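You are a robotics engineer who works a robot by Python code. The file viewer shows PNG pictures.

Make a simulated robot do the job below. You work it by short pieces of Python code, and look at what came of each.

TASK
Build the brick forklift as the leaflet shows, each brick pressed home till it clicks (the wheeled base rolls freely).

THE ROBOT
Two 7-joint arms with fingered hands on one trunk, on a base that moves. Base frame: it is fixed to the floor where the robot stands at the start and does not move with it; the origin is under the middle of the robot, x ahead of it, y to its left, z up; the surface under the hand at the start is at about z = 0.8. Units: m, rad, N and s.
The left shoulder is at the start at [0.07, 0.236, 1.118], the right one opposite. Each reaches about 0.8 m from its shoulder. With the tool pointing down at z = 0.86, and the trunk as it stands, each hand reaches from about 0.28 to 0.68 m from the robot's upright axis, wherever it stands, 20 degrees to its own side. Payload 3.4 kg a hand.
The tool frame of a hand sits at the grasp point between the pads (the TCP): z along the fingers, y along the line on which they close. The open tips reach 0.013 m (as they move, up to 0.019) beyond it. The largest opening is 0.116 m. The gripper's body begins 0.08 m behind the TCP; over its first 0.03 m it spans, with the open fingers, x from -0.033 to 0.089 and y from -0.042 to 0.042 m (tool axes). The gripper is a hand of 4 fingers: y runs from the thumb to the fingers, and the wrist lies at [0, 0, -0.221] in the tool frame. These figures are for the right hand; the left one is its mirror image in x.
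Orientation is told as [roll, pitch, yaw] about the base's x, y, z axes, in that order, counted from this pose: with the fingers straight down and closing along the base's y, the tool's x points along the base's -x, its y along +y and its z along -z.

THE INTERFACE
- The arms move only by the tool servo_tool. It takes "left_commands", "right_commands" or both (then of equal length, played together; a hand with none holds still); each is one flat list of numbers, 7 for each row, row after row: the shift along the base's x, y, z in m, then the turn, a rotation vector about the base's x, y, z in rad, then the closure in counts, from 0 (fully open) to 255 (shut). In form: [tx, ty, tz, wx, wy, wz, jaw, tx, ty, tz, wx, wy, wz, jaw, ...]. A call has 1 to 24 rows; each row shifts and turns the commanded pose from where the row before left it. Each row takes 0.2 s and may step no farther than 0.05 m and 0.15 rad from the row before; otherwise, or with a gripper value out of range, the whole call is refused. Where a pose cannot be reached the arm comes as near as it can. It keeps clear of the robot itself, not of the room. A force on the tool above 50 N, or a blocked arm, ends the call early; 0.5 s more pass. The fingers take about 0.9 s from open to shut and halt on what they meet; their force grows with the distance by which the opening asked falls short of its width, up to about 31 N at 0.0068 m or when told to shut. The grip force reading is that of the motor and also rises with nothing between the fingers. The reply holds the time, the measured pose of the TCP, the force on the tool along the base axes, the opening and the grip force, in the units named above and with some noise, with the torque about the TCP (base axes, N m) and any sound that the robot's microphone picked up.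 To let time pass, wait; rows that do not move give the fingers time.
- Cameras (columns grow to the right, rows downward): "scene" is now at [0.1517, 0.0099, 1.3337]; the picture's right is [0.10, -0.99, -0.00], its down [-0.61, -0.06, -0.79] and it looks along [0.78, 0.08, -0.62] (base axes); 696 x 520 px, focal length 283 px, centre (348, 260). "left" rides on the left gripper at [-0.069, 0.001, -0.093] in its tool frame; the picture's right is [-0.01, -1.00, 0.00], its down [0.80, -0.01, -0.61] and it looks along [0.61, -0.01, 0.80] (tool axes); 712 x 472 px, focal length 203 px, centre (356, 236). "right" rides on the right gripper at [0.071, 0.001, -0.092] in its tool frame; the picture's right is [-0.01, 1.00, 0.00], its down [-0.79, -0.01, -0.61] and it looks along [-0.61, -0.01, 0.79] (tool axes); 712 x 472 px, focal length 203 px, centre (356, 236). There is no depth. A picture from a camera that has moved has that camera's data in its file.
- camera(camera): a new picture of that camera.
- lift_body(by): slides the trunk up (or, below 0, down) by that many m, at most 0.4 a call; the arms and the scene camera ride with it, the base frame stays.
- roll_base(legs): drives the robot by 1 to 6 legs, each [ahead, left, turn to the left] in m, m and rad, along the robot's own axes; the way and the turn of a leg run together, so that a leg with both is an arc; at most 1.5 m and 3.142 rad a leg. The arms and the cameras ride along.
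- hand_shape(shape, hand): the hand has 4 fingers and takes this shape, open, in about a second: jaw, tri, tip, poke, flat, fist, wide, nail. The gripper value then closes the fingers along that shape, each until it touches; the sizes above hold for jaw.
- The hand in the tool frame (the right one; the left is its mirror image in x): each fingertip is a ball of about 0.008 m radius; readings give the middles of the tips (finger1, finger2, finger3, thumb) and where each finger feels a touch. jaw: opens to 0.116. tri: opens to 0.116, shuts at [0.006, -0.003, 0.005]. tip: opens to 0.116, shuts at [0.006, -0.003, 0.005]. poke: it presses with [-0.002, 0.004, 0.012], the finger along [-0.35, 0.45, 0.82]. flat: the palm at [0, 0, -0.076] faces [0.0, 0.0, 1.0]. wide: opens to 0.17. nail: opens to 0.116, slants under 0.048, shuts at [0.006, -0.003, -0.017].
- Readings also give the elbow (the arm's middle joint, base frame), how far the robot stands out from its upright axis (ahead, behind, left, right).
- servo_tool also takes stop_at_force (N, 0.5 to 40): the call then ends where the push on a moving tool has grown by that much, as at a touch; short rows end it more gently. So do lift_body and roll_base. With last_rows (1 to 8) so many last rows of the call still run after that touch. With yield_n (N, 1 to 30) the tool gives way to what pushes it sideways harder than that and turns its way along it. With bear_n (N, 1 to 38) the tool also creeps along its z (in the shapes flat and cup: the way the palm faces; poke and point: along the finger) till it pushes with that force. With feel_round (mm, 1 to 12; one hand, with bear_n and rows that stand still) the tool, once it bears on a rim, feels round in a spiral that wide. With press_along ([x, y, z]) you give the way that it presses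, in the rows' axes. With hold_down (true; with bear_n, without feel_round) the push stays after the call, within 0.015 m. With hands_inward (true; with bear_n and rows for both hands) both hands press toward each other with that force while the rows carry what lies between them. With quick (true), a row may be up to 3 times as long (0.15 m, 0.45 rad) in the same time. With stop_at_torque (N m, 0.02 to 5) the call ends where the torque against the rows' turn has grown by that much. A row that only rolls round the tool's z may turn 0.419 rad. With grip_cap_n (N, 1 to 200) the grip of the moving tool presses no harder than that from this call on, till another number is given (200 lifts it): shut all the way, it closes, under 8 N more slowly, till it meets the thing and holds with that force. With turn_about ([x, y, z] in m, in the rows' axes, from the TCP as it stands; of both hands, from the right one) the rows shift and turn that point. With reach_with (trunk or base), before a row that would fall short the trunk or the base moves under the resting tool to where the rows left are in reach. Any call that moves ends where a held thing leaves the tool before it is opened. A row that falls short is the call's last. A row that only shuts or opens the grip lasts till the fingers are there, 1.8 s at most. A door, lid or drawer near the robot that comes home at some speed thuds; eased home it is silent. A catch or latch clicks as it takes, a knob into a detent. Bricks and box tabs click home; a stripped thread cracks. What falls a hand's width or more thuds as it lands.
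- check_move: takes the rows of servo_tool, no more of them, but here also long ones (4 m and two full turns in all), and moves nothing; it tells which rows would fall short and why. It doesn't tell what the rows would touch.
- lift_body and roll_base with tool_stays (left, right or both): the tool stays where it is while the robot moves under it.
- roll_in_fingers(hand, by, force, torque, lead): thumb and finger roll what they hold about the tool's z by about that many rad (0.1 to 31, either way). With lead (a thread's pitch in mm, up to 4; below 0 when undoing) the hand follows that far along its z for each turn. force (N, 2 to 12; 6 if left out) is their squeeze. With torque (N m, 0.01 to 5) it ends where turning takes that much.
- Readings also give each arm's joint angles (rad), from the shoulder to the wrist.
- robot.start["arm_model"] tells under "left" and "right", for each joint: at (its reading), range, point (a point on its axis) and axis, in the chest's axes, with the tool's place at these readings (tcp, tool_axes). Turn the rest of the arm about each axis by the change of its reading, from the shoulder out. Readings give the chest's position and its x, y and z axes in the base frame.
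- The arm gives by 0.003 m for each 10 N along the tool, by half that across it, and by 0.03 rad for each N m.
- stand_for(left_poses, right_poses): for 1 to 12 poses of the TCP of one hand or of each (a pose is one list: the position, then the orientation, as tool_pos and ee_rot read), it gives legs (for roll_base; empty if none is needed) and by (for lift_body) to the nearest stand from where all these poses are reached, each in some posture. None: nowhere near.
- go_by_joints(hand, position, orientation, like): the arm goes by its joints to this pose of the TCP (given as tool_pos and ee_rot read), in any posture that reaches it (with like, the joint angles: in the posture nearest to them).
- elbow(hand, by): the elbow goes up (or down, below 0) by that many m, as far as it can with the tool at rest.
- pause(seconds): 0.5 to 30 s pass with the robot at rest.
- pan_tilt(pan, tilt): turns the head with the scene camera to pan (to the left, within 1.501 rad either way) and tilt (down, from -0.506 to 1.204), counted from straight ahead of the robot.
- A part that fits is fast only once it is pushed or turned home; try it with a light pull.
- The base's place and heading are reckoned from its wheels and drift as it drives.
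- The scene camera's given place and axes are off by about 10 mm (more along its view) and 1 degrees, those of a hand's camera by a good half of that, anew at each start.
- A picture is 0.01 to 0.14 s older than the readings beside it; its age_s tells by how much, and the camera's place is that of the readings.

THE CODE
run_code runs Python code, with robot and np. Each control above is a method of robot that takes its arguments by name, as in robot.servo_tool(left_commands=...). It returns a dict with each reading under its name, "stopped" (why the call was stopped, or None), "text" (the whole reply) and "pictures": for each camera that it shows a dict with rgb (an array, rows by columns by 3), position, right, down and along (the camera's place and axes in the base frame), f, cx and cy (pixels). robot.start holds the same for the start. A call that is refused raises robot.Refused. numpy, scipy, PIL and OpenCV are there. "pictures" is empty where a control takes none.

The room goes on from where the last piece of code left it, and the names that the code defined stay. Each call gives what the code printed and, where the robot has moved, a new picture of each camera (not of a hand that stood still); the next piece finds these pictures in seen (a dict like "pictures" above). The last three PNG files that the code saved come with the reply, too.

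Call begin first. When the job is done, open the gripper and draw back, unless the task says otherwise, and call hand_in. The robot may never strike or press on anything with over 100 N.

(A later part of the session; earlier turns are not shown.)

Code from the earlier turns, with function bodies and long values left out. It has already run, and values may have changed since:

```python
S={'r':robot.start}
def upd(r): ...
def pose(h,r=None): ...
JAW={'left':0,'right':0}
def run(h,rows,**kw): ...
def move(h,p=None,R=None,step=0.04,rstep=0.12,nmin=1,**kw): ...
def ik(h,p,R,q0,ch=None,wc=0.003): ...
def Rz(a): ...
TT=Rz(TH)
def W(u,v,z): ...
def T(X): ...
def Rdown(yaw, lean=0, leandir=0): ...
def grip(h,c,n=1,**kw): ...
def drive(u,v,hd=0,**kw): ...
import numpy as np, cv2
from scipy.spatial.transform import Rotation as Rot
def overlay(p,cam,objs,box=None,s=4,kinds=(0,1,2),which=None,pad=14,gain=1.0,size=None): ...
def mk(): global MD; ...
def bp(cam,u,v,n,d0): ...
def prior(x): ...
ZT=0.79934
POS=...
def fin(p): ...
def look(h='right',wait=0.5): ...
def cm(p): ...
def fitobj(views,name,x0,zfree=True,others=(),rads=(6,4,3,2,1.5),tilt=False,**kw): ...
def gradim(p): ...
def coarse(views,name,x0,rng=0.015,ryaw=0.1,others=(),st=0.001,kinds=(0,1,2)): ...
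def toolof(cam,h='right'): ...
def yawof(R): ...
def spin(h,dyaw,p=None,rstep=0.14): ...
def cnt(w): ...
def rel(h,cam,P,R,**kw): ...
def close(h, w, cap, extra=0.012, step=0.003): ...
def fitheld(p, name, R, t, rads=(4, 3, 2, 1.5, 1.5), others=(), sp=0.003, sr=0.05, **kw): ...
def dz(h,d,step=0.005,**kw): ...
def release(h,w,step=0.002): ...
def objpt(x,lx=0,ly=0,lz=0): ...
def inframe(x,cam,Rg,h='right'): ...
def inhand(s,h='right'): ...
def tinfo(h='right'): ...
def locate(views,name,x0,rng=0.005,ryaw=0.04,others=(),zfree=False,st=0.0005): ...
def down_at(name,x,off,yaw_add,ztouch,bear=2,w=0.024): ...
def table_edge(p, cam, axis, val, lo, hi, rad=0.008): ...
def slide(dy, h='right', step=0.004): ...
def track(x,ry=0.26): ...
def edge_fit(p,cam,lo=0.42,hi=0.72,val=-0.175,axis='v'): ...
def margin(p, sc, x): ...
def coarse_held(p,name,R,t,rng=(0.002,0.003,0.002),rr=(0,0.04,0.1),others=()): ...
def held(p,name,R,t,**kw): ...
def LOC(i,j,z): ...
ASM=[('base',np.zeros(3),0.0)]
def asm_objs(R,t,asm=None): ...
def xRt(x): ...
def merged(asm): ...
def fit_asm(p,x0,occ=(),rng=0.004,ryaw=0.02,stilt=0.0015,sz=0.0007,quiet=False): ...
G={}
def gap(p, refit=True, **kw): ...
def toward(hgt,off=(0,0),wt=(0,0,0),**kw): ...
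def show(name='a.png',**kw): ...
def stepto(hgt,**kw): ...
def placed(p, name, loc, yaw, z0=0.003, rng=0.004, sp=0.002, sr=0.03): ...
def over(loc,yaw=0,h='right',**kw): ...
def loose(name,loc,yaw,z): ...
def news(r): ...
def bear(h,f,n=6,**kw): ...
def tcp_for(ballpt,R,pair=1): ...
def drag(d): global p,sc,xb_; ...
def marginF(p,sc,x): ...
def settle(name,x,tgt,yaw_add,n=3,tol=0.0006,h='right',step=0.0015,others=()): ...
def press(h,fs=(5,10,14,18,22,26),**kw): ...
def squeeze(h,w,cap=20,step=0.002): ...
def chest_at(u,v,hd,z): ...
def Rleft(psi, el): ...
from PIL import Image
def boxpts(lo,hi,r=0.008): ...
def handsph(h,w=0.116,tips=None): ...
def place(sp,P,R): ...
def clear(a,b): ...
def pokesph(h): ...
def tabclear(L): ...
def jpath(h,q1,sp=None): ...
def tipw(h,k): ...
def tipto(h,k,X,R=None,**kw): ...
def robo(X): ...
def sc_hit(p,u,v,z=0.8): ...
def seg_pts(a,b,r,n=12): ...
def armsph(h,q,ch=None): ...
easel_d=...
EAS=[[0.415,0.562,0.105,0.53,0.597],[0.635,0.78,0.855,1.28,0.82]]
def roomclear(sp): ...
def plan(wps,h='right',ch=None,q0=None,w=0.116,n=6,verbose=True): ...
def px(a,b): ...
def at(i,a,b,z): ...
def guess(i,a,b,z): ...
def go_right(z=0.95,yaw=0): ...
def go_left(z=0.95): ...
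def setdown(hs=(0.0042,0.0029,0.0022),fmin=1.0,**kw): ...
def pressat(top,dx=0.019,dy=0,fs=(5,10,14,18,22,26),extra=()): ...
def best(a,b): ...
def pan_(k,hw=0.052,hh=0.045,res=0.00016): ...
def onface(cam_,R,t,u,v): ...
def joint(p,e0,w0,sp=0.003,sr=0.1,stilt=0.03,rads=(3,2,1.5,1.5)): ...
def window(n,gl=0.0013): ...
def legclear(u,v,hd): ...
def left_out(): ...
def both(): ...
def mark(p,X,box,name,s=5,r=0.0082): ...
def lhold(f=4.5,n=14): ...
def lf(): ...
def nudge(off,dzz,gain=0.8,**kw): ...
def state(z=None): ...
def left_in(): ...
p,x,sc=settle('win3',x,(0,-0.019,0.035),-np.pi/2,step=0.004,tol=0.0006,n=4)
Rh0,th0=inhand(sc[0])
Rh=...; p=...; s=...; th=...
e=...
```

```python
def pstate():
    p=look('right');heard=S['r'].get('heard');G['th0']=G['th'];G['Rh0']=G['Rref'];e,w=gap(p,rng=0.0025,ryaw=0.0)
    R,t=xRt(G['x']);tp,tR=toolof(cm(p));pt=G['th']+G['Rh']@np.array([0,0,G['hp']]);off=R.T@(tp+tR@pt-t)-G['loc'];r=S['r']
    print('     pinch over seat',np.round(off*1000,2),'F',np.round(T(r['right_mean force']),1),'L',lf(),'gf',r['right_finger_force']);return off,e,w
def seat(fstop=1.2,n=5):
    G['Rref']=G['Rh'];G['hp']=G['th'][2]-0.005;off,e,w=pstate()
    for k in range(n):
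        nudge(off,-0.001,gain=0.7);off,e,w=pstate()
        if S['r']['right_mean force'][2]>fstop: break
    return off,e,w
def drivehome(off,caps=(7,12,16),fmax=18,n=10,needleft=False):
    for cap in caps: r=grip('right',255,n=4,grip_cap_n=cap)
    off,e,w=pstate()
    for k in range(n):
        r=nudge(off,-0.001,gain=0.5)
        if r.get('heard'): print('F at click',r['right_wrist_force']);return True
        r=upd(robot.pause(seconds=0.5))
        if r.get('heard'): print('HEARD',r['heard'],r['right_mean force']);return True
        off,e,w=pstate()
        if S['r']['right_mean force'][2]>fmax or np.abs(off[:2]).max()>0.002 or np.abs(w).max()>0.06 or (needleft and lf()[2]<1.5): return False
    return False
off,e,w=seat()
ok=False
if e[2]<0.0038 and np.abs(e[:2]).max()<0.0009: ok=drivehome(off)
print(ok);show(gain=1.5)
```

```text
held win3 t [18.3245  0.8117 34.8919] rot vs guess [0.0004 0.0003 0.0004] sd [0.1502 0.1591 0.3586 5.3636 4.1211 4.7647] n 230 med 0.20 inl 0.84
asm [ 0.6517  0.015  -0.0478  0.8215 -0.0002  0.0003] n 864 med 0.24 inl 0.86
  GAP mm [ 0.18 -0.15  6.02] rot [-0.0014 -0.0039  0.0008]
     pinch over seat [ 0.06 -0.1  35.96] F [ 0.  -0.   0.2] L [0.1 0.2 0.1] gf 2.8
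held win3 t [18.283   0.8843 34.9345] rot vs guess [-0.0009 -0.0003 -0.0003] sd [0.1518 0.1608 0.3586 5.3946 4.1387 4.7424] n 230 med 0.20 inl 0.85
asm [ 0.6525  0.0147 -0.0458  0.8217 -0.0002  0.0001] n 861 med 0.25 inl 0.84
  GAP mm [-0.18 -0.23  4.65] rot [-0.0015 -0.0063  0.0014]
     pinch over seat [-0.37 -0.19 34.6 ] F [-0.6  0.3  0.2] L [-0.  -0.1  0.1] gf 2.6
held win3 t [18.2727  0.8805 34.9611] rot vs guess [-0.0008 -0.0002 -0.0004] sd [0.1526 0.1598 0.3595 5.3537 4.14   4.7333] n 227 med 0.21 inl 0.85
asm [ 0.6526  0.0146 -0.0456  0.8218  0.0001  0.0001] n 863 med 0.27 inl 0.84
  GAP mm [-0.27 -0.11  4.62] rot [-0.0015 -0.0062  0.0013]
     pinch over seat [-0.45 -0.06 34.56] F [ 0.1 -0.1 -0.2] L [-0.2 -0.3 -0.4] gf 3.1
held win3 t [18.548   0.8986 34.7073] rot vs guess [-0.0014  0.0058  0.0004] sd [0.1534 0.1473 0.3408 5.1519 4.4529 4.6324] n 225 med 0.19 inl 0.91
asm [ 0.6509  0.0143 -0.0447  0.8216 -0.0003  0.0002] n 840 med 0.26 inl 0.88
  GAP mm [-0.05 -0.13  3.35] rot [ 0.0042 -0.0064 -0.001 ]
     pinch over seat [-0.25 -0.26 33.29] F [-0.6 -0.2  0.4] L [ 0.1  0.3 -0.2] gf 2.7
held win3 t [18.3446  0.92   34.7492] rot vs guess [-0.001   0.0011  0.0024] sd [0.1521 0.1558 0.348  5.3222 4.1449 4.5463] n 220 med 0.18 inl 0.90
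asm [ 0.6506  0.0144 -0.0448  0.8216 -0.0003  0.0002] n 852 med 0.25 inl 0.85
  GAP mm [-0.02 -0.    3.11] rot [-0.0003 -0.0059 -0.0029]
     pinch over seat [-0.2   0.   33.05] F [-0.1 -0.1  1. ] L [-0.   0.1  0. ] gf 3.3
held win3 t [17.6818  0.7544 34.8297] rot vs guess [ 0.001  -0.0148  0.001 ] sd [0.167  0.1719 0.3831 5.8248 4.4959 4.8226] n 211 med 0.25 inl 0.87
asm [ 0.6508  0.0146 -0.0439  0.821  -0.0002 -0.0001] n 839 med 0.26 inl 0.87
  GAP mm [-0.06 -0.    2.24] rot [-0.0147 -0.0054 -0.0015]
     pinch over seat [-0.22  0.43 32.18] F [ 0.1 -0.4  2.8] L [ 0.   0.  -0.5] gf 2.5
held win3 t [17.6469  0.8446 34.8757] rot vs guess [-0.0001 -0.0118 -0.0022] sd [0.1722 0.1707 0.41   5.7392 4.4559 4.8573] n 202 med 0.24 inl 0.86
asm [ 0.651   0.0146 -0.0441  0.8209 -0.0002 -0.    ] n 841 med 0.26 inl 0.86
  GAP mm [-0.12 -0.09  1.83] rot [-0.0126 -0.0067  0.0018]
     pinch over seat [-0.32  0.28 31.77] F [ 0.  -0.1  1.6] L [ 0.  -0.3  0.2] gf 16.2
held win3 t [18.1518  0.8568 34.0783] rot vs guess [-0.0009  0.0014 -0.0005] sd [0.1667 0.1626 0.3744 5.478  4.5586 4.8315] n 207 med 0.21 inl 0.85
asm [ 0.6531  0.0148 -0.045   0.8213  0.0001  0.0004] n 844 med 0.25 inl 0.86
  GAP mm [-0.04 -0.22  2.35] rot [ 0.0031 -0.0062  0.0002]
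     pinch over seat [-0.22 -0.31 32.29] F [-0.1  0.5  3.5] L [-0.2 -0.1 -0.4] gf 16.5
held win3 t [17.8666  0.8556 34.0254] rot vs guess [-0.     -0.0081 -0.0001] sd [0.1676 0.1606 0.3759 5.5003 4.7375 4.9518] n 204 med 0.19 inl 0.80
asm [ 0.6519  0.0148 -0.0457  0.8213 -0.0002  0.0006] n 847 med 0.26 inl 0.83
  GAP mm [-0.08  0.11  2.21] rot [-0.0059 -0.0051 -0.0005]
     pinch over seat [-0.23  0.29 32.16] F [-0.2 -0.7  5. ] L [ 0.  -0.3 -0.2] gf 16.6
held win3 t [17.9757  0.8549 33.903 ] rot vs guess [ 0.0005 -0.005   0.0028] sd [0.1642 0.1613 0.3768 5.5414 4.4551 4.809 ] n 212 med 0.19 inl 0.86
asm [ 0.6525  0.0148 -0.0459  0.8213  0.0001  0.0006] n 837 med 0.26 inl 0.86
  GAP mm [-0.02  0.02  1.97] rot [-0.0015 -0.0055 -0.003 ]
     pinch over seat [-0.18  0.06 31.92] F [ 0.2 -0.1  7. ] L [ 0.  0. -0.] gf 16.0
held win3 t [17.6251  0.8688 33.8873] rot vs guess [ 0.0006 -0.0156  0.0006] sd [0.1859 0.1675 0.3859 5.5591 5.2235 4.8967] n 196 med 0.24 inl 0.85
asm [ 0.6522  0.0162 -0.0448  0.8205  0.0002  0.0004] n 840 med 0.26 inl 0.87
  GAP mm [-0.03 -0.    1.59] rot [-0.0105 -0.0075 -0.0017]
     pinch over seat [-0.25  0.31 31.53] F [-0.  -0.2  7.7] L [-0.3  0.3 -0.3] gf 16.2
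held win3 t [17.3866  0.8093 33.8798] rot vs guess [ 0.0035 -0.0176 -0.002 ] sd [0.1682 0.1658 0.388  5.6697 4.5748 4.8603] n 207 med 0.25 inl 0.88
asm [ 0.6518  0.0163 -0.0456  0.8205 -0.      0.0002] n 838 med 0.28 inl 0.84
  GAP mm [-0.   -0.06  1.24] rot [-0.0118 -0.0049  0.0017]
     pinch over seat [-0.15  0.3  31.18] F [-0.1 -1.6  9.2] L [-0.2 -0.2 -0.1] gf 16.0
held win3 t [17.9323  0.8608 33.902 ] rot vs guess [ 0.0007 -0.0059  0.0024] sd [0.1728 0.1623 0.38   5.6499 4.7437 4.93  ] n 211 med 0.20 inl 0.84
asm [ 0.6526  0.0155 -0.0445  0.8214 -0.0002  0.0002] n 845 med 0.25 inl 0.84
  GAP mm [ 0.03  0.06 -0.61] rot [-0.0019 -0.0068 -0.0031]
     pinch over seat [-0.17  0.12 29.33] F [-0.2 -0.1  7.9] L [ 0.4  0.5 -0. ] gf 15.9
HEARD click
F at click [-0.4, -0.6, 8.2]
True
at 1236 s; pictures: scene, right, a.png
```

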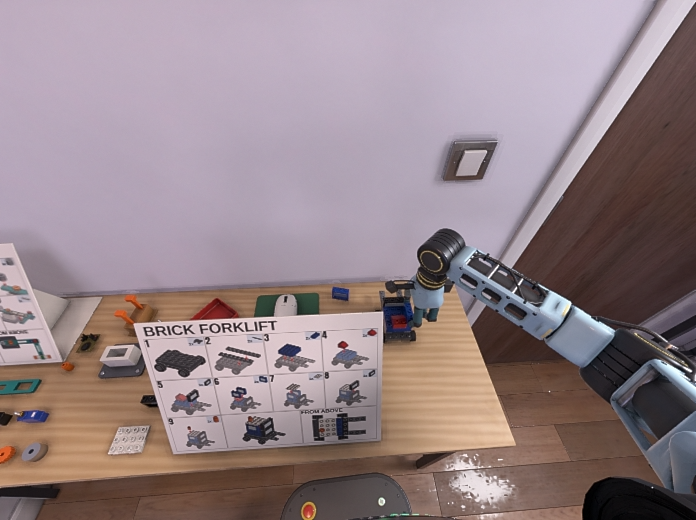

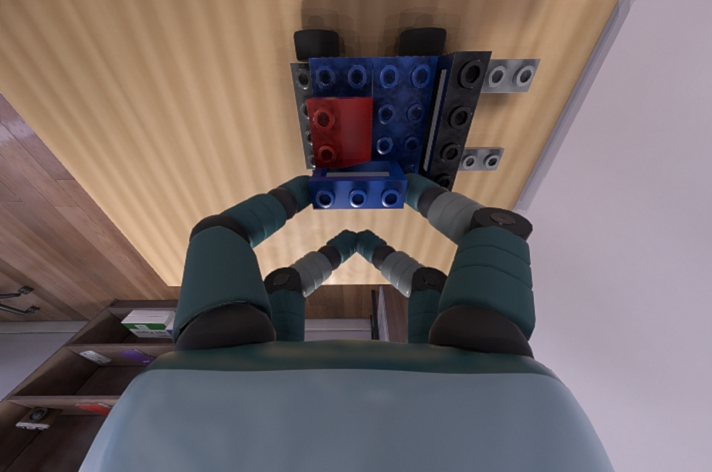

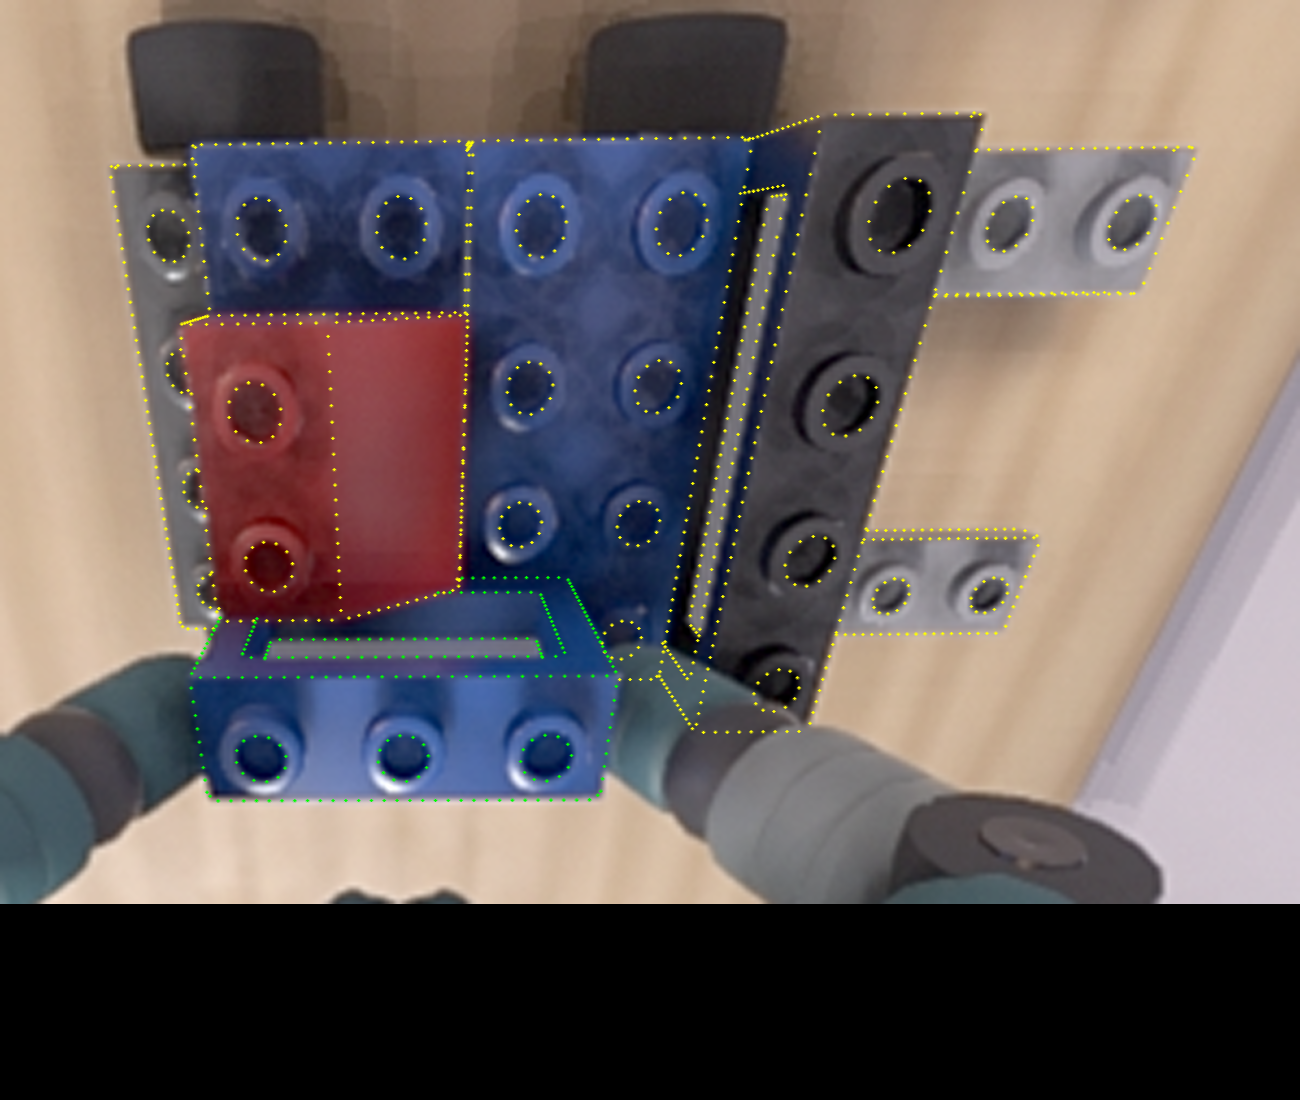

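```python
dz('right',0.002,step=0.001);grip('right',cnt(0.055),n=4);dz('right',0.035,step=0.005);grip('right',cnt(0.085),n=2)
y=placed(look('right'),'win3',G['loc'],G['yaw'],z0=0.0005,rng=0.005,sp=0.001,sr=0.015);show(gain=1.5)
ASM.append(('win3',G['loc'].copy(),G['yaw']));MD['asm']=merged(ASM)
dz('right',0.04,step=0.02)
xw=np.array([0.765,0.158,1.30,ZT])
def Rlean(yaw,lean): return Rdown(yaw,lean,yaw)
for st in [(0.17,0.18,0,1.29),(0.22,0.22,0,1.29),(0.22,0.22,0,1.36),(0.25,0.25,0.0,1.36),(0.22,0.2,0.3,1.36)]:
    ch=chest_at(*st);print(st,'leg %.3f'%legclear(*st[:3]))
    for lean in (0.3,):
        Rg=Rlean(xw[2]-np.pi/2,lean);Pg=objpt(xw,0,0,0.030)-Rg@np.array([-0.019,0,0.005])
        q0=ik('right',W(0.68,0.0,0.97),Rdown(-0.2),np.array([1.2,0.6,-1.5,1.4,1.3,-1.35,-0.5]),ch)[0]
        plan([(Pg+W(-0.01,-0.06,0.1),Rg),(Pg+W(0,0,0.05),Rg),(Pg,Rg)],ch=ch,q0=q0,w=0.06)
```

```text
asm [ 0.6548  0.015  -0.0396  0.8217] PART mm [-0.2   0.23 -0.1 ] rot [-0.0024  0.0036 -0.0031] sd [0.29 0.22 0.56 5.54 8.41 5.71] n 1226 med 0.26 inl 0.82
(0.17, 0.18, 0, 1.29) leg 0.063
[0.736 0.103 0.929] q [ 1.21  0.33 -1.54  1.31  0.97 -1.33 -0.23] err 0.0000 margin 0.62 hand e1,e2,wall [ 44. 680.  39.] arm [ 65. 694.  81.]
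[0.746 0.163 0.879] q [ 1.09  0.03 -1.46  0.93  0.83 -1.26 -0.31] err 0.0000 margin 0.43 hand e1,e2,wall [ 50. 620.  29.] arm [ 17. 629.  77.]
[0.746 0.163 0.829] q [ 0.99 -0.07 -1.4   0.7   0.74 -1.13 -0.39] err 0.0001 margin 0.33 hand e1,e2,wall [ 46. 620.  29.] arm [-19. 626.  77.]
(0.22, 0.22, 0, 1.29) leg 0.081
[0.736 0.103 0.929] q [ 1.2   0.55 -1.58  1.65  0.94 -1.35 -0.12] err 0.0000 margin 0.62 hand e1,e2,wall [ 44. 680.  39.] arm [ 70. 694.  81.]
[0.746 0.163 0.879] q [ 1.06  0.3  -1.52  1.37  0.81 -1.32 -0.14] err 0.0000 margin 0.66 hand e1,e2,wall [ 50. 620.  29.] arm [ 30. 629.  77.]
[0.746 0.163 0.829] q [ 0.91  0.24 -1.43  1.22  0.67 -1.26 -0.21] err 0.0000 margin 0.64 hand e1,e2,wall [ 46. 620.  29.] arm [ -3. 626.  77.]
(0.22, 0.22, 0, 1.36) leg 0.081
[0.736 0.103 0.929] q [ 0.96  0.48 -1.45  1.49  0.75 -1.29 -0.2 ] err 0.0000 margin 0.69 hand e1,e2,wall [ 44. 680.  39.] arm [ 69. 694.  81.]
[0.746 0.163 0.879] q [ 0.86  0.2  -1.39  1.14  0.62 -1.22 -0.24] err 0.0000 margin 0.60 hand e1,e2,wall [ 50. 620.  29.] arm [ 29. 629.  77.]
[0.746 0.163 0.829] q [ 0.77  0.09 -1.34  0.9   0.54 -1.08 -0.32] err 0.0000 margin 0.49 hand e1,e2,wall [ 46. 620.  29.] arm [ -6. 626.  77.]
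(0.25, 0.25, 0.0, 1.36) leg 0.106
[0.736 0.103 0.929] q [ 0.91  0.63 -1.44  1.67  0.71 -1.3  -0.16] err 0.0000 margin 0.70 hand e1,e2,wall [ 44. 680.  39.] arm [ 71. 694.  81.]
[0.746 0.163 0.879] q [ 0.8   0.36 -1.39  1.37  0.59 -1.26 -0.19] err 0.0000 margin 0.71 hand e1,e2,wall [ 50. 620.  29.] arm [ 31. 629.  77.]
[0.746 0.163 0.829] q [ 0.68  0.26 -1.3   1.17  0.47 -1.15 -0.27] err 0.0000 margin 0.67 hand e1,e2,wall [ 46. 620.  29.] arm [ -5. 626.  77.]
(0.22, 0.2, 0.3, 1.36) leg 0.094
[0.736 0.103 0.929] q [ 0.84  0.88 -1.39  1.79  0.72 -1.3   0.02] err 0.0000 margin 0.55 hand e1,e2,wall [ 44. 680.  39.] arm [ 79. 694.  81.]
[0.746 0.163 0.879] q [ 0.78  0.6  -1.36  1.49  0.63 -1.27  0.01] err 0.0000 margin 0.71 hand e1,e2,wall [ 50. 620.  29.] arm [ 48. 629.  77.]
[0.746 0.163 0.829] q [ 0.64  0.49 -1.24  1.3   0.51 -1.18 -0.08] err 0.0000 margin 0.75 hand e1,e2,wall [ 46. 620.  29.] arm [ 17. 626.  77.]
at 1243 s; pictures: scene, right, a.png
```

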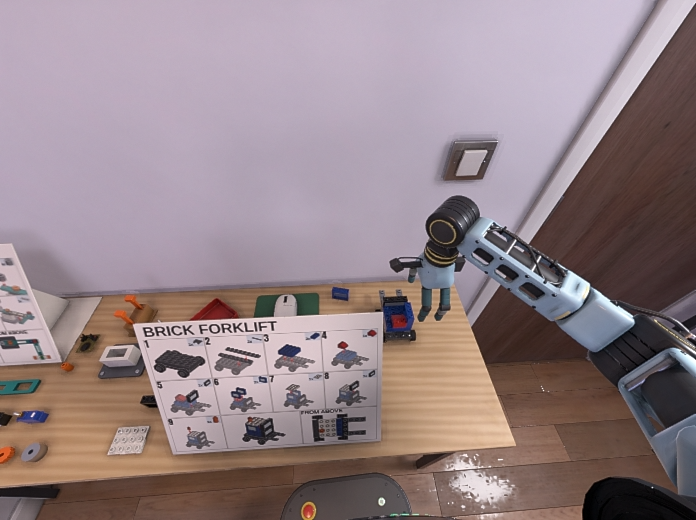

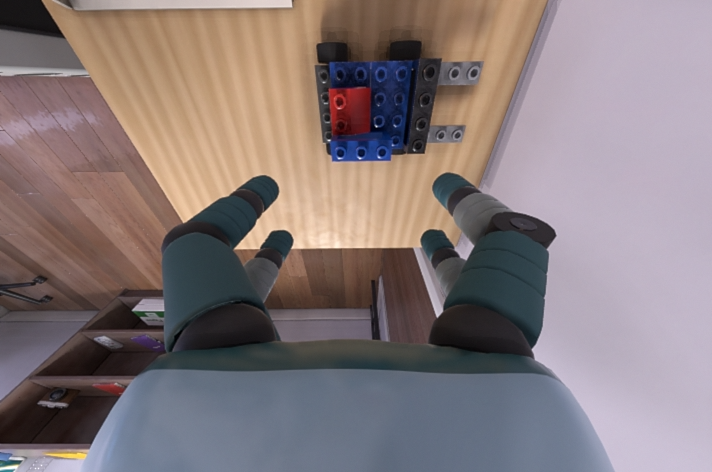

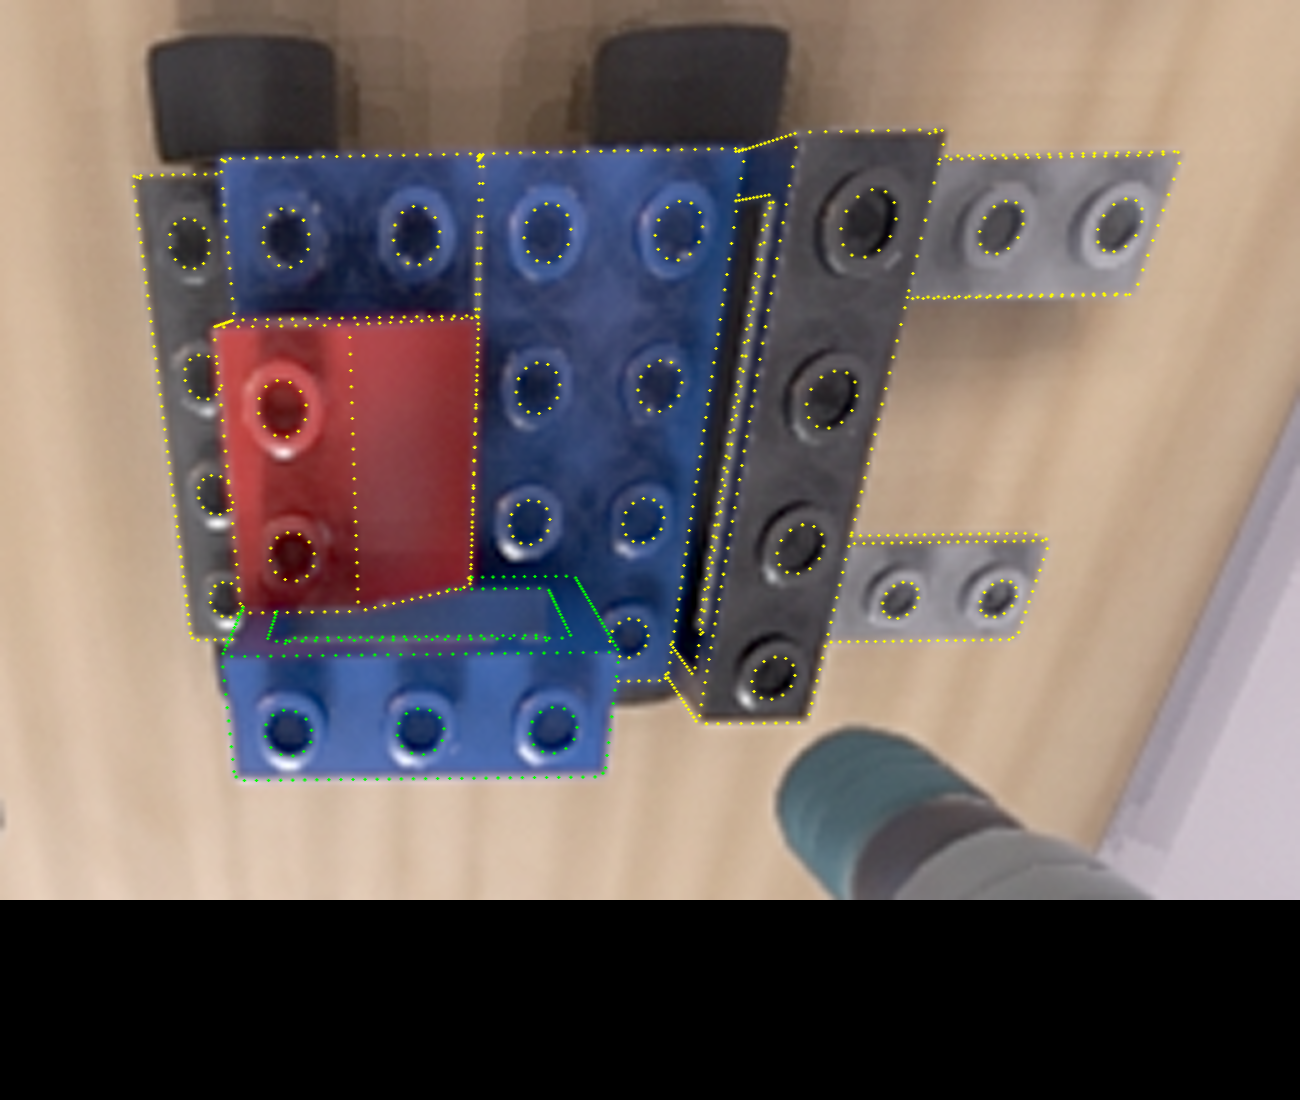

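```python
def switch_d(sp):
    X=T(sp[:,:3]);d=np.abs(X-[0.81,-0.10,1.195])-[0.015,0.045,0.065];return (np.linalg.norm(np.maximum(d,0),axis=1)-sp[:,3]).min()
H6=handsph('right',0.06);out=[]
for u,v,hd in [(0.22,0.2,0.3),(0.22,0.16,0.4),(0.24,0.18,0.5),(0.26,0.2,0.6),(0.22,0.14,0.6),(0.27,0.22,0.4),(0.24,0.16,0.8)]:
  lc=legclear(u,v,hd)
  for z in (1.29,1.38):
    ch=chest_at(u,v,hd,z)
    for lean in (0.12,0.2,0.28):
      for side in (0,0.15):
        Rg=Rlean(xw[2]-np.pi/2,lean);Rg=Rot.from_rotvec(TT@Rz(xw[2]-np.pi/2)@np.array([side,0,0])).as_matrix()@Rg
        Pg=objpt(xw,0,0,0.030)-Rg@np.array([-0.019,0,0.005]);q,e,m=ik('right',Pg,Rg,np.array([0.8,0.6,-1.3,1.4,0.7,-1.2,0.]),ch)
        if e>1e-3: continue
        hs,A=place(H6,Pg,Rg),armsph('right',q,ch);a,b=roomclear(hs),roomclear(A)
        out.append((min(a['e1'],b['e1']*0.7,a['wall']*1.3,lc),u,v,hd,z,lean,side,round(a['e1'],3),round(a['wall'],3),round(b['e1'],3),round(b['wall'],3),round(switch_d(A),3),round(lc,3),round(m,2),np.round(q,2)))
out.sort(key=lambda o:-o[0])
for o in out[:14]: print(*o[1:])
print('wall by far edge:',[np.round(T(bp(cm(G['p']),a,b,(0,0,1),0.8)),3) for a,b in [(545,5),(480,185)]])
```

```text
0.26 0.2 0.6 1.29 0.28 0.15 0.044 0.029 0.055 0.081 0.096 0.077 0.49 [ 0.35  1.16 -1.09  2.02  0.53 -1.11  0.35]
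0.24 0.16 0.8 1.29 0.28 0.15 0.044 0.029 0.06 0.081 0.067 0.042 0.47 [ 0.24  1.31 -1.02  2.05  0.55 -1.04  0.52]
0.24 0.16 0.8 1.38 0.28 0.15 0.044 0.029 0.059 0.081 0.088 0.042 0.79 [ 0.15  1.07 -1.02  1.72  0.4  -0.91  0.48]
0.24 0.18 0.5 1.29 0.28 0 0.048 0.029 0.055 0.073 0.103 0.075 0.7 [ 0.75  0.88 -1.37  1.78  0.68 -1.3   0.23]
0.26 0.2 0.6 1.29 0.28 0 0.048 0.029 0.064 0.073 0.082 0.077 0.55 [ 0.57  1.09 -1.27  1.96  0.63 -1.28  0.32]
0.26 0.2 0.6 1.38 0.28 0 0.048 0.029 0.056 0.073 0.111 0.077 0.87 [ 0.34  0.88 -1.13  1.65  0.46 -1.13  0.24]
0.22 0.14 0.6 1.29 0.28 0 0.048 0.029 0.058 0.073 0.097 0.051 0.71 [ 0.78  0.89 -1.37  1.72  0.72 -1.29  0.26]
0.24 0.16 0.8 1.29 0.28 0 0.048 0.029 0.069 0.073 0.057 0.042 0.53 [ 0.44  1.23 -1.16  1.98  0.67 -1.22  0.44]
0.24 0.16 0.8 1.38 0.28 0 0.048 0.029 0.067 0.073 0.081 0.042 0.85 [ 0.28  1.   -1.1   1.67  0.52 -1.08  0.38]
0.27 0.22 0.4 1.29 0.28 0 0.048 0.029 0.053 0.073 0.107 0.099 0.65 [ 0.71  0.89 -1.38  1.86  0.63 -1.32  0.2 ]
0.22 0.14 0.6 1.29 0.28 0.15 0.044 0.029 0.051 0.081 0.107 0.051 0.71 [ 0.59  0.97 -1.19  1.81  0.62 -1.17  0.27]
0.26 0.2 0.6 1.38 0.28 0.15 0.044 0.029 0.049 0.081 0.116 0.077 0.81 [ 0.2   0.94 -1.02  1.7   0.38 -0.96  0.28]
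0.24 0.18 0.5 1.29 0.28 0.15 0.044 0.029 0.047 0.081 0.115 0.075 0.66 [ 0.56  0.96 -1.19  1.86  0.59 -1.17  0.22]
0.22 0.16 0.4 1.29 0.2 0.15 0.052 0.025 0.054 0.065 0.121 0.063 0.84 [ 0.75  0.76 -1.27  1.62  0.76 -1.17  0.04]
wall by far edge: [array([0.785, 0.073, 0.8  ]), array([ 0.781, -0.066,  0.8  ])]
at 1243 s; pictures: none, as the robot has not moved
```

```python
EAS[0]=[0.408,0.555,0.096,0.523,0.60];WALL=0.803
def roomclear(sp):
    X=T(sp[:,:3]);r=sp[:,3];return dict(e1=(easel_d(X,*EAS[0])-r).min(),e2=(easel_d(X,*EAS[1])-r).min(),wall=(WALL-X[:,0]-r).min())
def rc(w=0.06):
    q=S['r']['right_joint angles'];A=armsph('right',q);a,b=roomclear(place(handsph('right',w),*pose('right'))),roomclear(A)
    print('hand e1 %.3f e2 %.3f wall %.3f | arm e1 %.3f e2 %.3f wall %.3f switch %.3f'%(a['e1'],a['e2'],a['wall'],b['e1'],b['e2'],b['wall'],switch_d(A)),q,'elbow',np.round(T(np.array(S['r']['right_elbow'])),3));return min(a['e1'],b['e1'],a['e2'],b['e2']),min(a['wall'],b['wall'])
xw=np.array([0.759,0.156,1.30,ZT])
move('right',W(0.67,-0.04,0.97),Rdown(-0.25),step=0.02);rc()
r=upd(robot.elbow(hand='right',by=0.10));rc()
drive(0.245,0.19,0.55,tool_stays='right');rc()
grip('right',cnt(0.062),n=2,grip_cap_n=10)
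Rg=Rlean(xw[2]-np.pi/2,0.26);Pg=objpt(xw,0,0,0.030)-Rg@np.array([-0.019,0,0.005])
wps=[(W(0.71,0.04,0.96),Rg),(Pg+W(-0.025,-0.03,0.10),Rg)];plan(wps,w=0.06)
for P,R in wps: move('right',P,R,step=0.012,rstep=0.06);rc()
p=look('right');xw,sc=locate([p],'win3',xw,rng=0.012,ryaw=0.1,st=0.001);Image.fromarray(overlay(p,*sc[0],size=(1000,800),gain=1.5,pad=25)).save('a.png')
```

```text
hand e1 0.101 e2 0.829 wall 0.070 | arm e1 0.165 e2 0.859 wall 0.083 switch 0.076 [0.92, 0.73, -0.986, 1.621, 1.107, -1.698, -0.597] elbow [ 0.423 -0.217  1.166]
hand e1 0.101 e2 0.829 wall 0.070 | arm e1 0.166 e2 0.859 wall 0.083 switch 0.076 [1.473, 0.819, -1.731, 1.623, 1.494, -1.344, -0.497] elbow [ 0.445 -0.234  1.262]
drive [0.2477 0.1896 0.557 ] None []
hand e1 0.100 e2 0.826 wall 0.067 | arm e1 0.165 e2 0.857 wall 0.081 switch 0.074 [1.388, 2.07, -1.808, 2.396, 1.333, -1.237, -0.412] elbow [ 0.478 -0.247  1.297]
[0.71 0.04 0.96] q [ 0.17  1.79 -0.72  2.44  1.   -1.11  0.24] err 0.0001 margin 0.07 hand e1,e2,wall [ 45. 745.  54.] arm [102. 765.  83.]
[0.715 0.131 0.929] q [ 0.88  1.28 -1.37  2.27  0.87 -1.42  0.32] err 0.0001 margin 0.09 hand e1,e2,wall [ 37. 653.  49.] arm [ 79. 671.  91.]
hand e1 0.046 e2 0.742 wall 0.052 | arm e1 0.103 e2 0.765 wall 0.096 switch 0.116 [1.358, 1.719, -1.829, 2.447, 0.951, -1.272, 0.124] elbow [ 0.566 -0.216  1.278]
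hand e1 0.039 e2 0.655 wall 0.047 | arm e1 0.078 e2 0.675 wall 0.093 switch 0.088 [1.316, 1.292, -1.843, 2.276, 0.913, -1.325, 0.398] elbow [ 0.65  -0.14   1.253]
win3 u,v,yaw,z [0.7635 0.1531 1.2828 0.7993] tilt [ 0. -0.] n 302 med 0.16 inl 0.90
at 1262 s; pictures: scene, right, left, a.png
```

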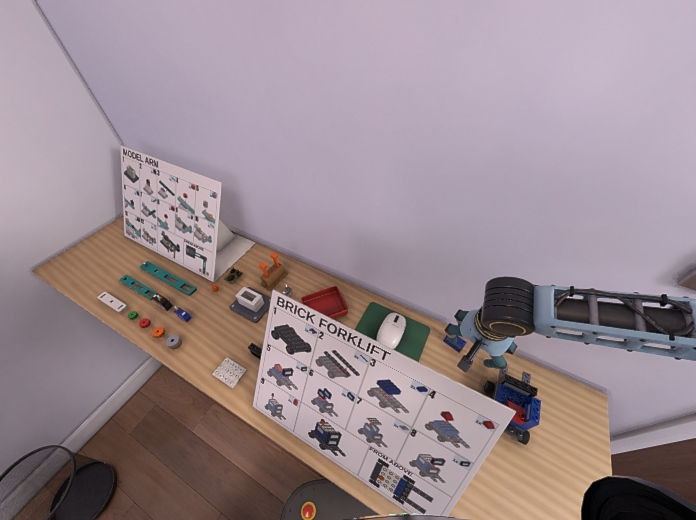

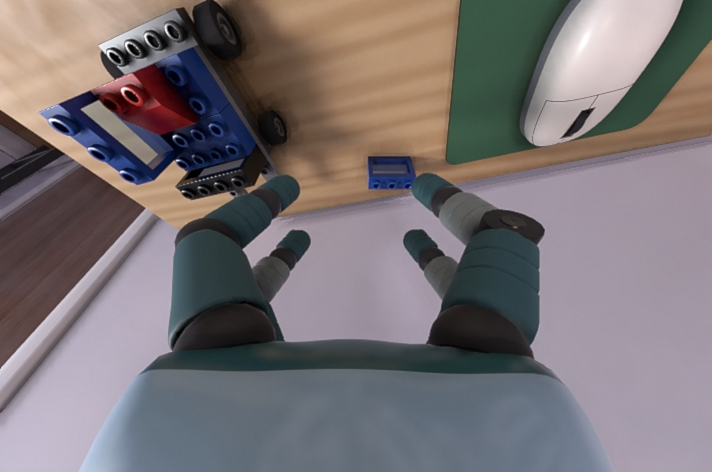

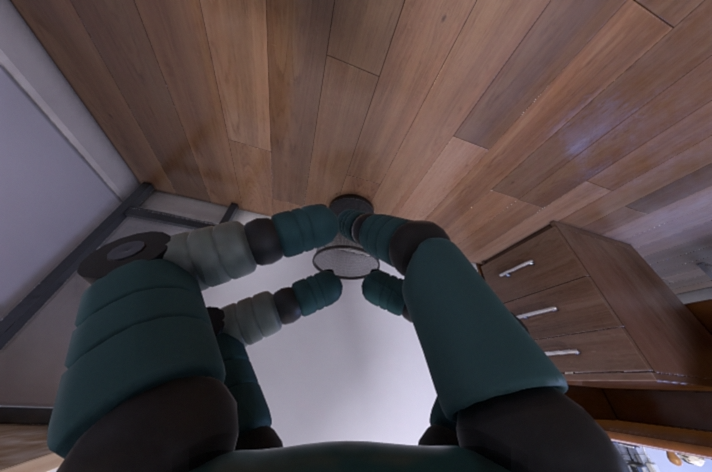

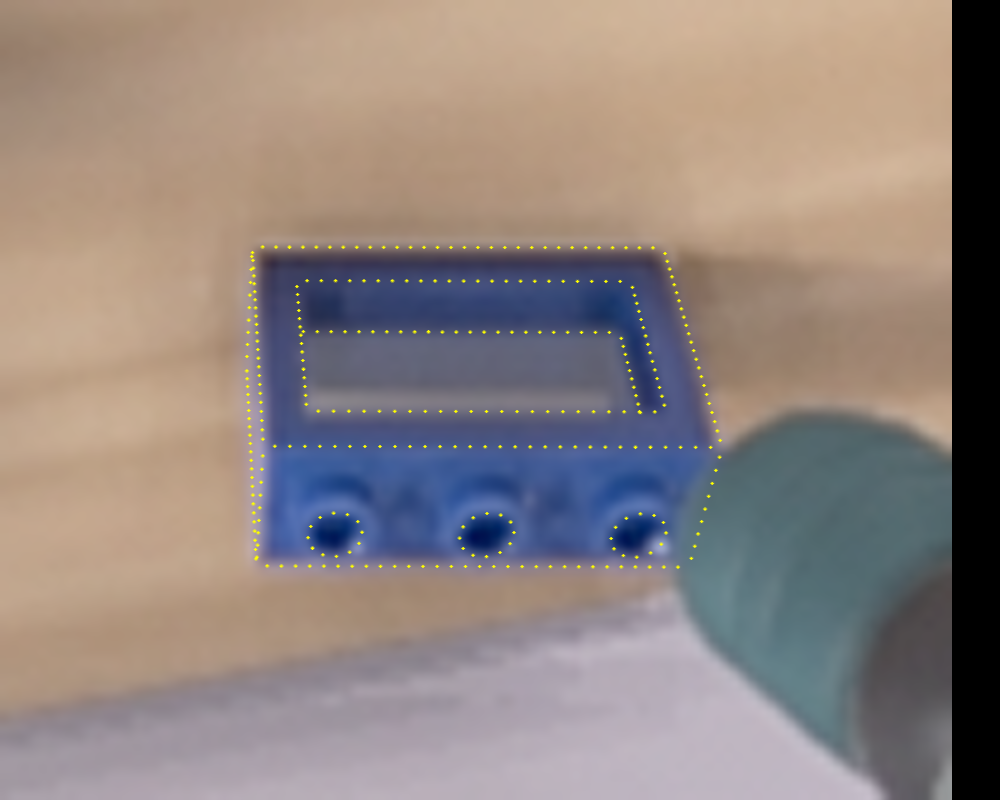

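```python
def farpose(x,h,lean=0.26):
    Rg=Rlean(x[2]-np.pi/2,lean);return objpt(x,0,0,h)-Rg@np.array([-0.019,0,0.005]),Rg
for h_ in (0.085,0.058,0.040,0.030,0.030):
    Pg,Rg=farpose(xw,h_);r=rel('right',cm(p),Pg,Rg,step=0.005,rstep=0.05,stop_at_force=2.5);c1,c2=rc()
    p=look('right');xw,sc=locate([p],'win3',xw,rng=0.003,ryaw=0.02);tp,tR=toolof(sc[0][0])
    print('  far pair in window frame',np.round(1000*(TT@Rz(xw[2])).T@(tp+tR@np.array([-0.019,0,0.005])-objpt(xw)),2))
    if r['stopped'] or c1<0.02 or c2<0.012: break
Image.fromarray(overlay(p,*sc[0],size=(1200,900),gain=1.5,pad=45)).save('a.png')
```

```text
hand e1 0.060 e2 0.626 wall 0.018 | arm e1 0.086 e2 0.638 wall 0.063 switch 0.067 [1.244, 1.112, -1.841, 2.037, 0.897, -1.246, 0.4] elbow [ 0.672 -0.098  1.233]
win3 u,v,yaw,z [0.765  0.1531 1.2858 0.7993] tilt [0. 0.] n 298 med 0.18 inl 0.85
  far pair in window frame [-1.42  1.25 84.44]
hand e1 0.056 e2 0.626 wall 0.017 | arm e1 0.082 e2 0.636 wall 0.062 switch 0.066 [1.19, 1.072, -1.854, 1.969, 0.853, -1.187, 0.426] elbow [ 0.673 -0.092  1.222]
win3 u,v,yaw,z [0.7648 0.1527 1.2798 0.7993] tilt [0. 0.] n 297 med 0.24 inl 0.79
  far pair in window frame [-0.04  1.23 58.88]
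hand e1 0.056 e2 0.627 wall 0.014 | arm e1 0.080 e2 0.635 wall 0.060 switch 0.065 [1.155, 1.042, -1.861, 1.915, 0.829, -1.15, 0.435] elbow [ 0.674 -0.084  1.215]
win3 u,v,yaw,z [0.7646 0.1523 1.2856 0.7993] tilt [0. 0.] n 284 med 0.25 inl 0.77
  far pair in window frame [-0.05 -0.21 40.35]
hand e1 0.054 e2 0.625 wall 0.014 | arm e1 0.079 e2 0.634 wall 0.060 switch 0.065 [1.134, 1.021, -1.864, 1.883, 0.815, -1.131, 0.442] elbow [ 0.675 -0.079  1.208]
win3 u,v,yaw,z [0.7651 0.1533 1.2915 0.7993] tilt [0. 0.] n 275 med 0.23 inl 0.79
  far pair in window frame [ 1.02  0.36 30.5 ]
hand e1 0.054 e2 0.625 wall 0.015 | arm e1 0.080 e2 0.635 wall 0.058 switch 0.065 [1.136, 1.023, -1.864, 1.88, 0.826, -1.127, 0.422] elbow [ 0.672 -0.08   1.21 ]
win3 u,v,yaw,z [0.765  0.1531 1.2829 0.7993] tilt [0. 0.] n 278 med 0.44 inl 0.76
  far pair in window frame [-0.56 -1.08 28.7 ]
at 1273 s; pictures: scene, right, a.png
```

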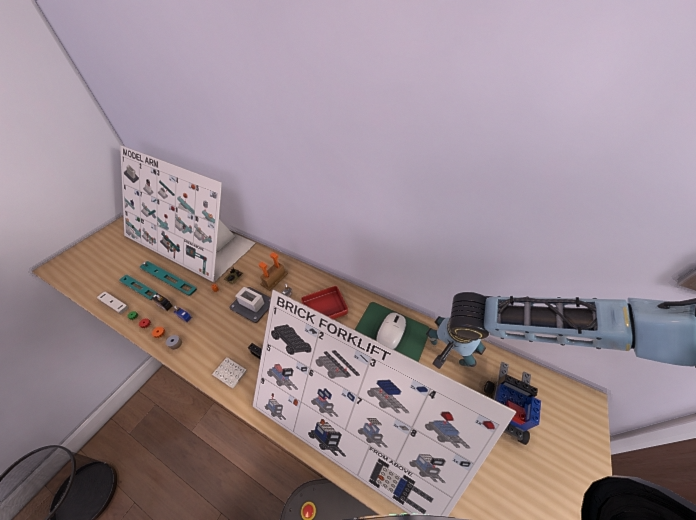

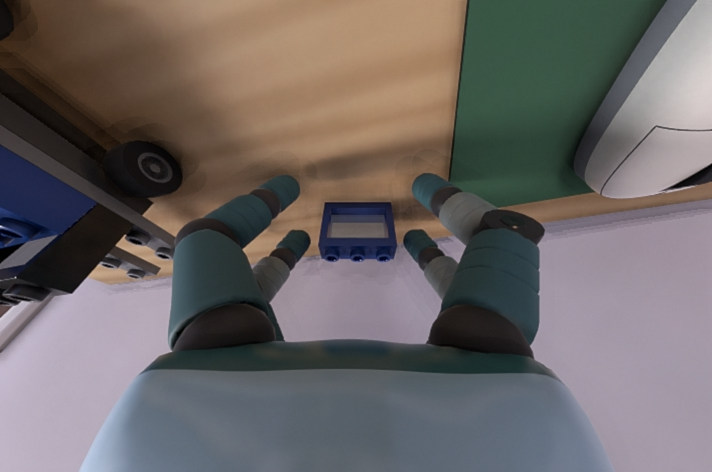

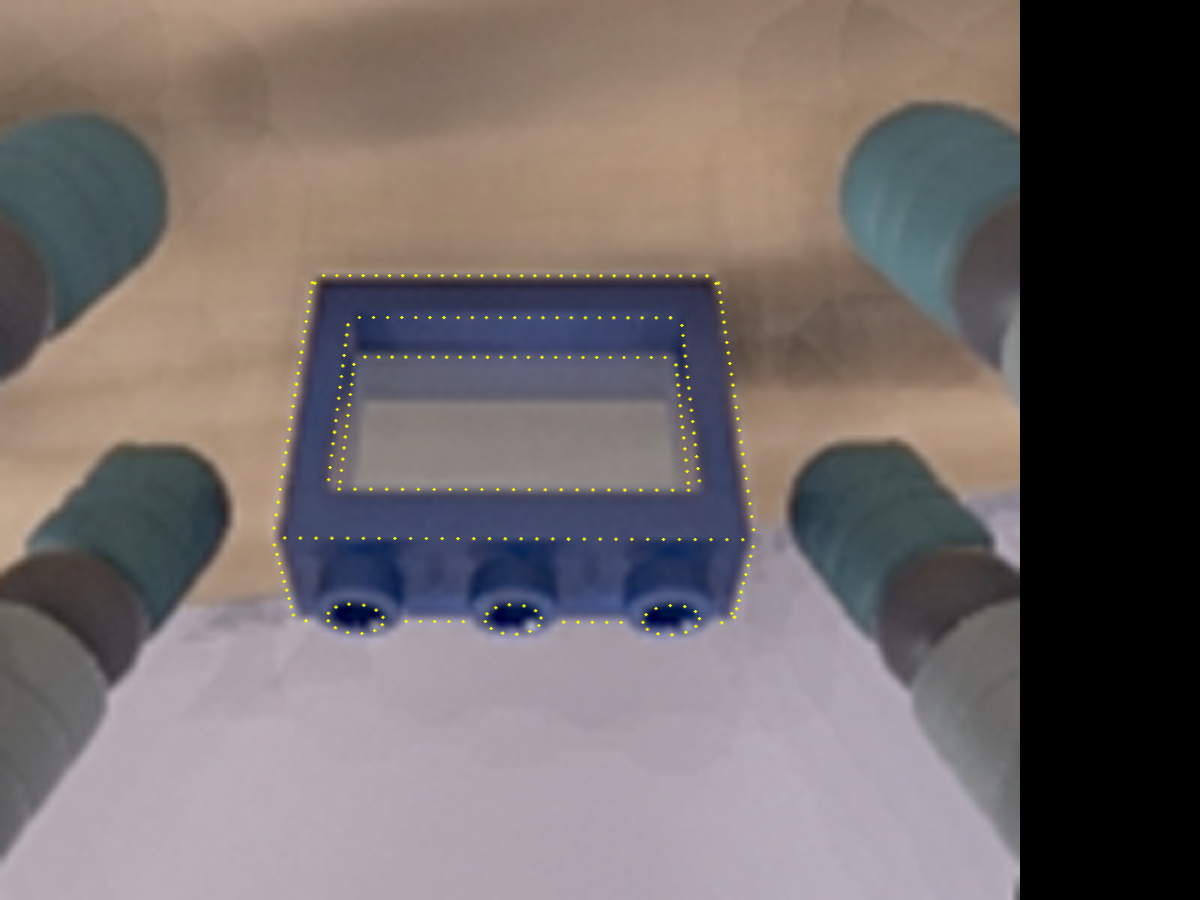

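```python
Rh0,th0=inhand(sc[0]);print(th0)
squeeze('right',0.051,cap=3)
grip('right',cnt(0.034),n=7,grip_cap_n=3);tinfo()
run('right',[list(W(-0.0003,0,0.003))+[0,0,0,JAW['right']]]*4);tinfo()
p=look('right');Rh,th,s=held(p,'win3',Rh0,th0);Image.fromarray(overlay(p,*s,size=(1200,900),gain=1.5,pad=30)).save('a.png')
if S['r'].get('right_touch') and np.linalg.norm(th-th0)<0.003:
    move('right',Pg+W(-0.02,-0.005,0.06),step=0.008);move('right',Pg+W(-0.025,-0.02,0.125),step=0.012);rc()
    move('right',W(0.70,-0.03,0.965),step=0.012);rc();tinfo()
```

```text
[-0.0107  0.0007  0.0325]
w 0.0513 gf 0.1 F [0.01, -0.18, 0.05] M [0.0, 0.0, -0.03] z 0.8291
  tips [[0.0188, 0.0328, 0.0039], [-0.0186, 0.0346, 0.0038], [-0.0192, -0.0337, 0.0041], [0.0184, -0.0334, 0.0058]]
  touch None
w 0.0372 gf 3.4 F [0.04, 0.06, -0.09] M [-0.03, 0.02, 0.03] z 0.829
  tips [[0.0184, 0.023, 0.0038], [-0.0196, 0.0304, 0.0051], [-0.0186, -0.0294, 0.005], [0.0184, -0.0244, 0.0039]]
  touch [None, [-0.0188, 0.0237, 0.0043], [-0.0188, -0.0238, 0.0052], None]
w 0.0376 gf 2.4 F [1.2, -1.0, -0.2] M [0.01, 0.02, 0.01] z 0.8405
  tips [[0.0184, 0.023, 0.0038], [-0.0196, 0.0304, 0.0051], [-0.0186, -0.0294, 0.005], [0.0184, -0.0244, 0.0039]]
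  touch [None, [-0.0183, 0.0247, 0.0045], [-0.0188, -0.0246, 0.0048], None]
held win3 t [-10.9623   0.1573  33.6814] rot vs guess [-0.0073  0.0058  0.008 ] sd [ 0.2885  0.2149  0.3918 10.9767  8.0006 11.937 ] n 237 med 0.22 inl 0.79
   rot in hand vs ref [-0.0074  0.0257 -0.012 ]
hand e1 0.048 e2 0.644 wall 0.042 | arm e1 0.100 e2 0.667 wall 0.086 switch 0.086 [1.332, 1.286, -1.758, 2.285, 0.995, -1.395, 0.372] elbow [ 0.65  -0.139  1.26 ]
hand e1 0.088 e2 0.816 wall 0.063 | arm e1 0.130 e2 0.837 wall 0.108 switch 0.104 [1.293, 2.025, -1.831, 2.477, 0.946, -1.129, -0.108] elbow [ 0.49  -0.244  1.306]
w 0.0376 gf 3.0 F [-0.4, 0.3, -0.4] M [0.02, 0.02, 0.01] z 0.9629
  tips [[0.0184, 0.023, 0.0038], [-0.0196, 0.0304, 0.0051], [-0.0186, -0.0294, 0.005], [0.0184, -0.0244, 0.0039]]
  touch [None, [-0.0195, 0.0247, 0.0054], [-0.0189, -0.0237, 0.0054], None]
at 1287 s; pictures: scene, right, a.png
```

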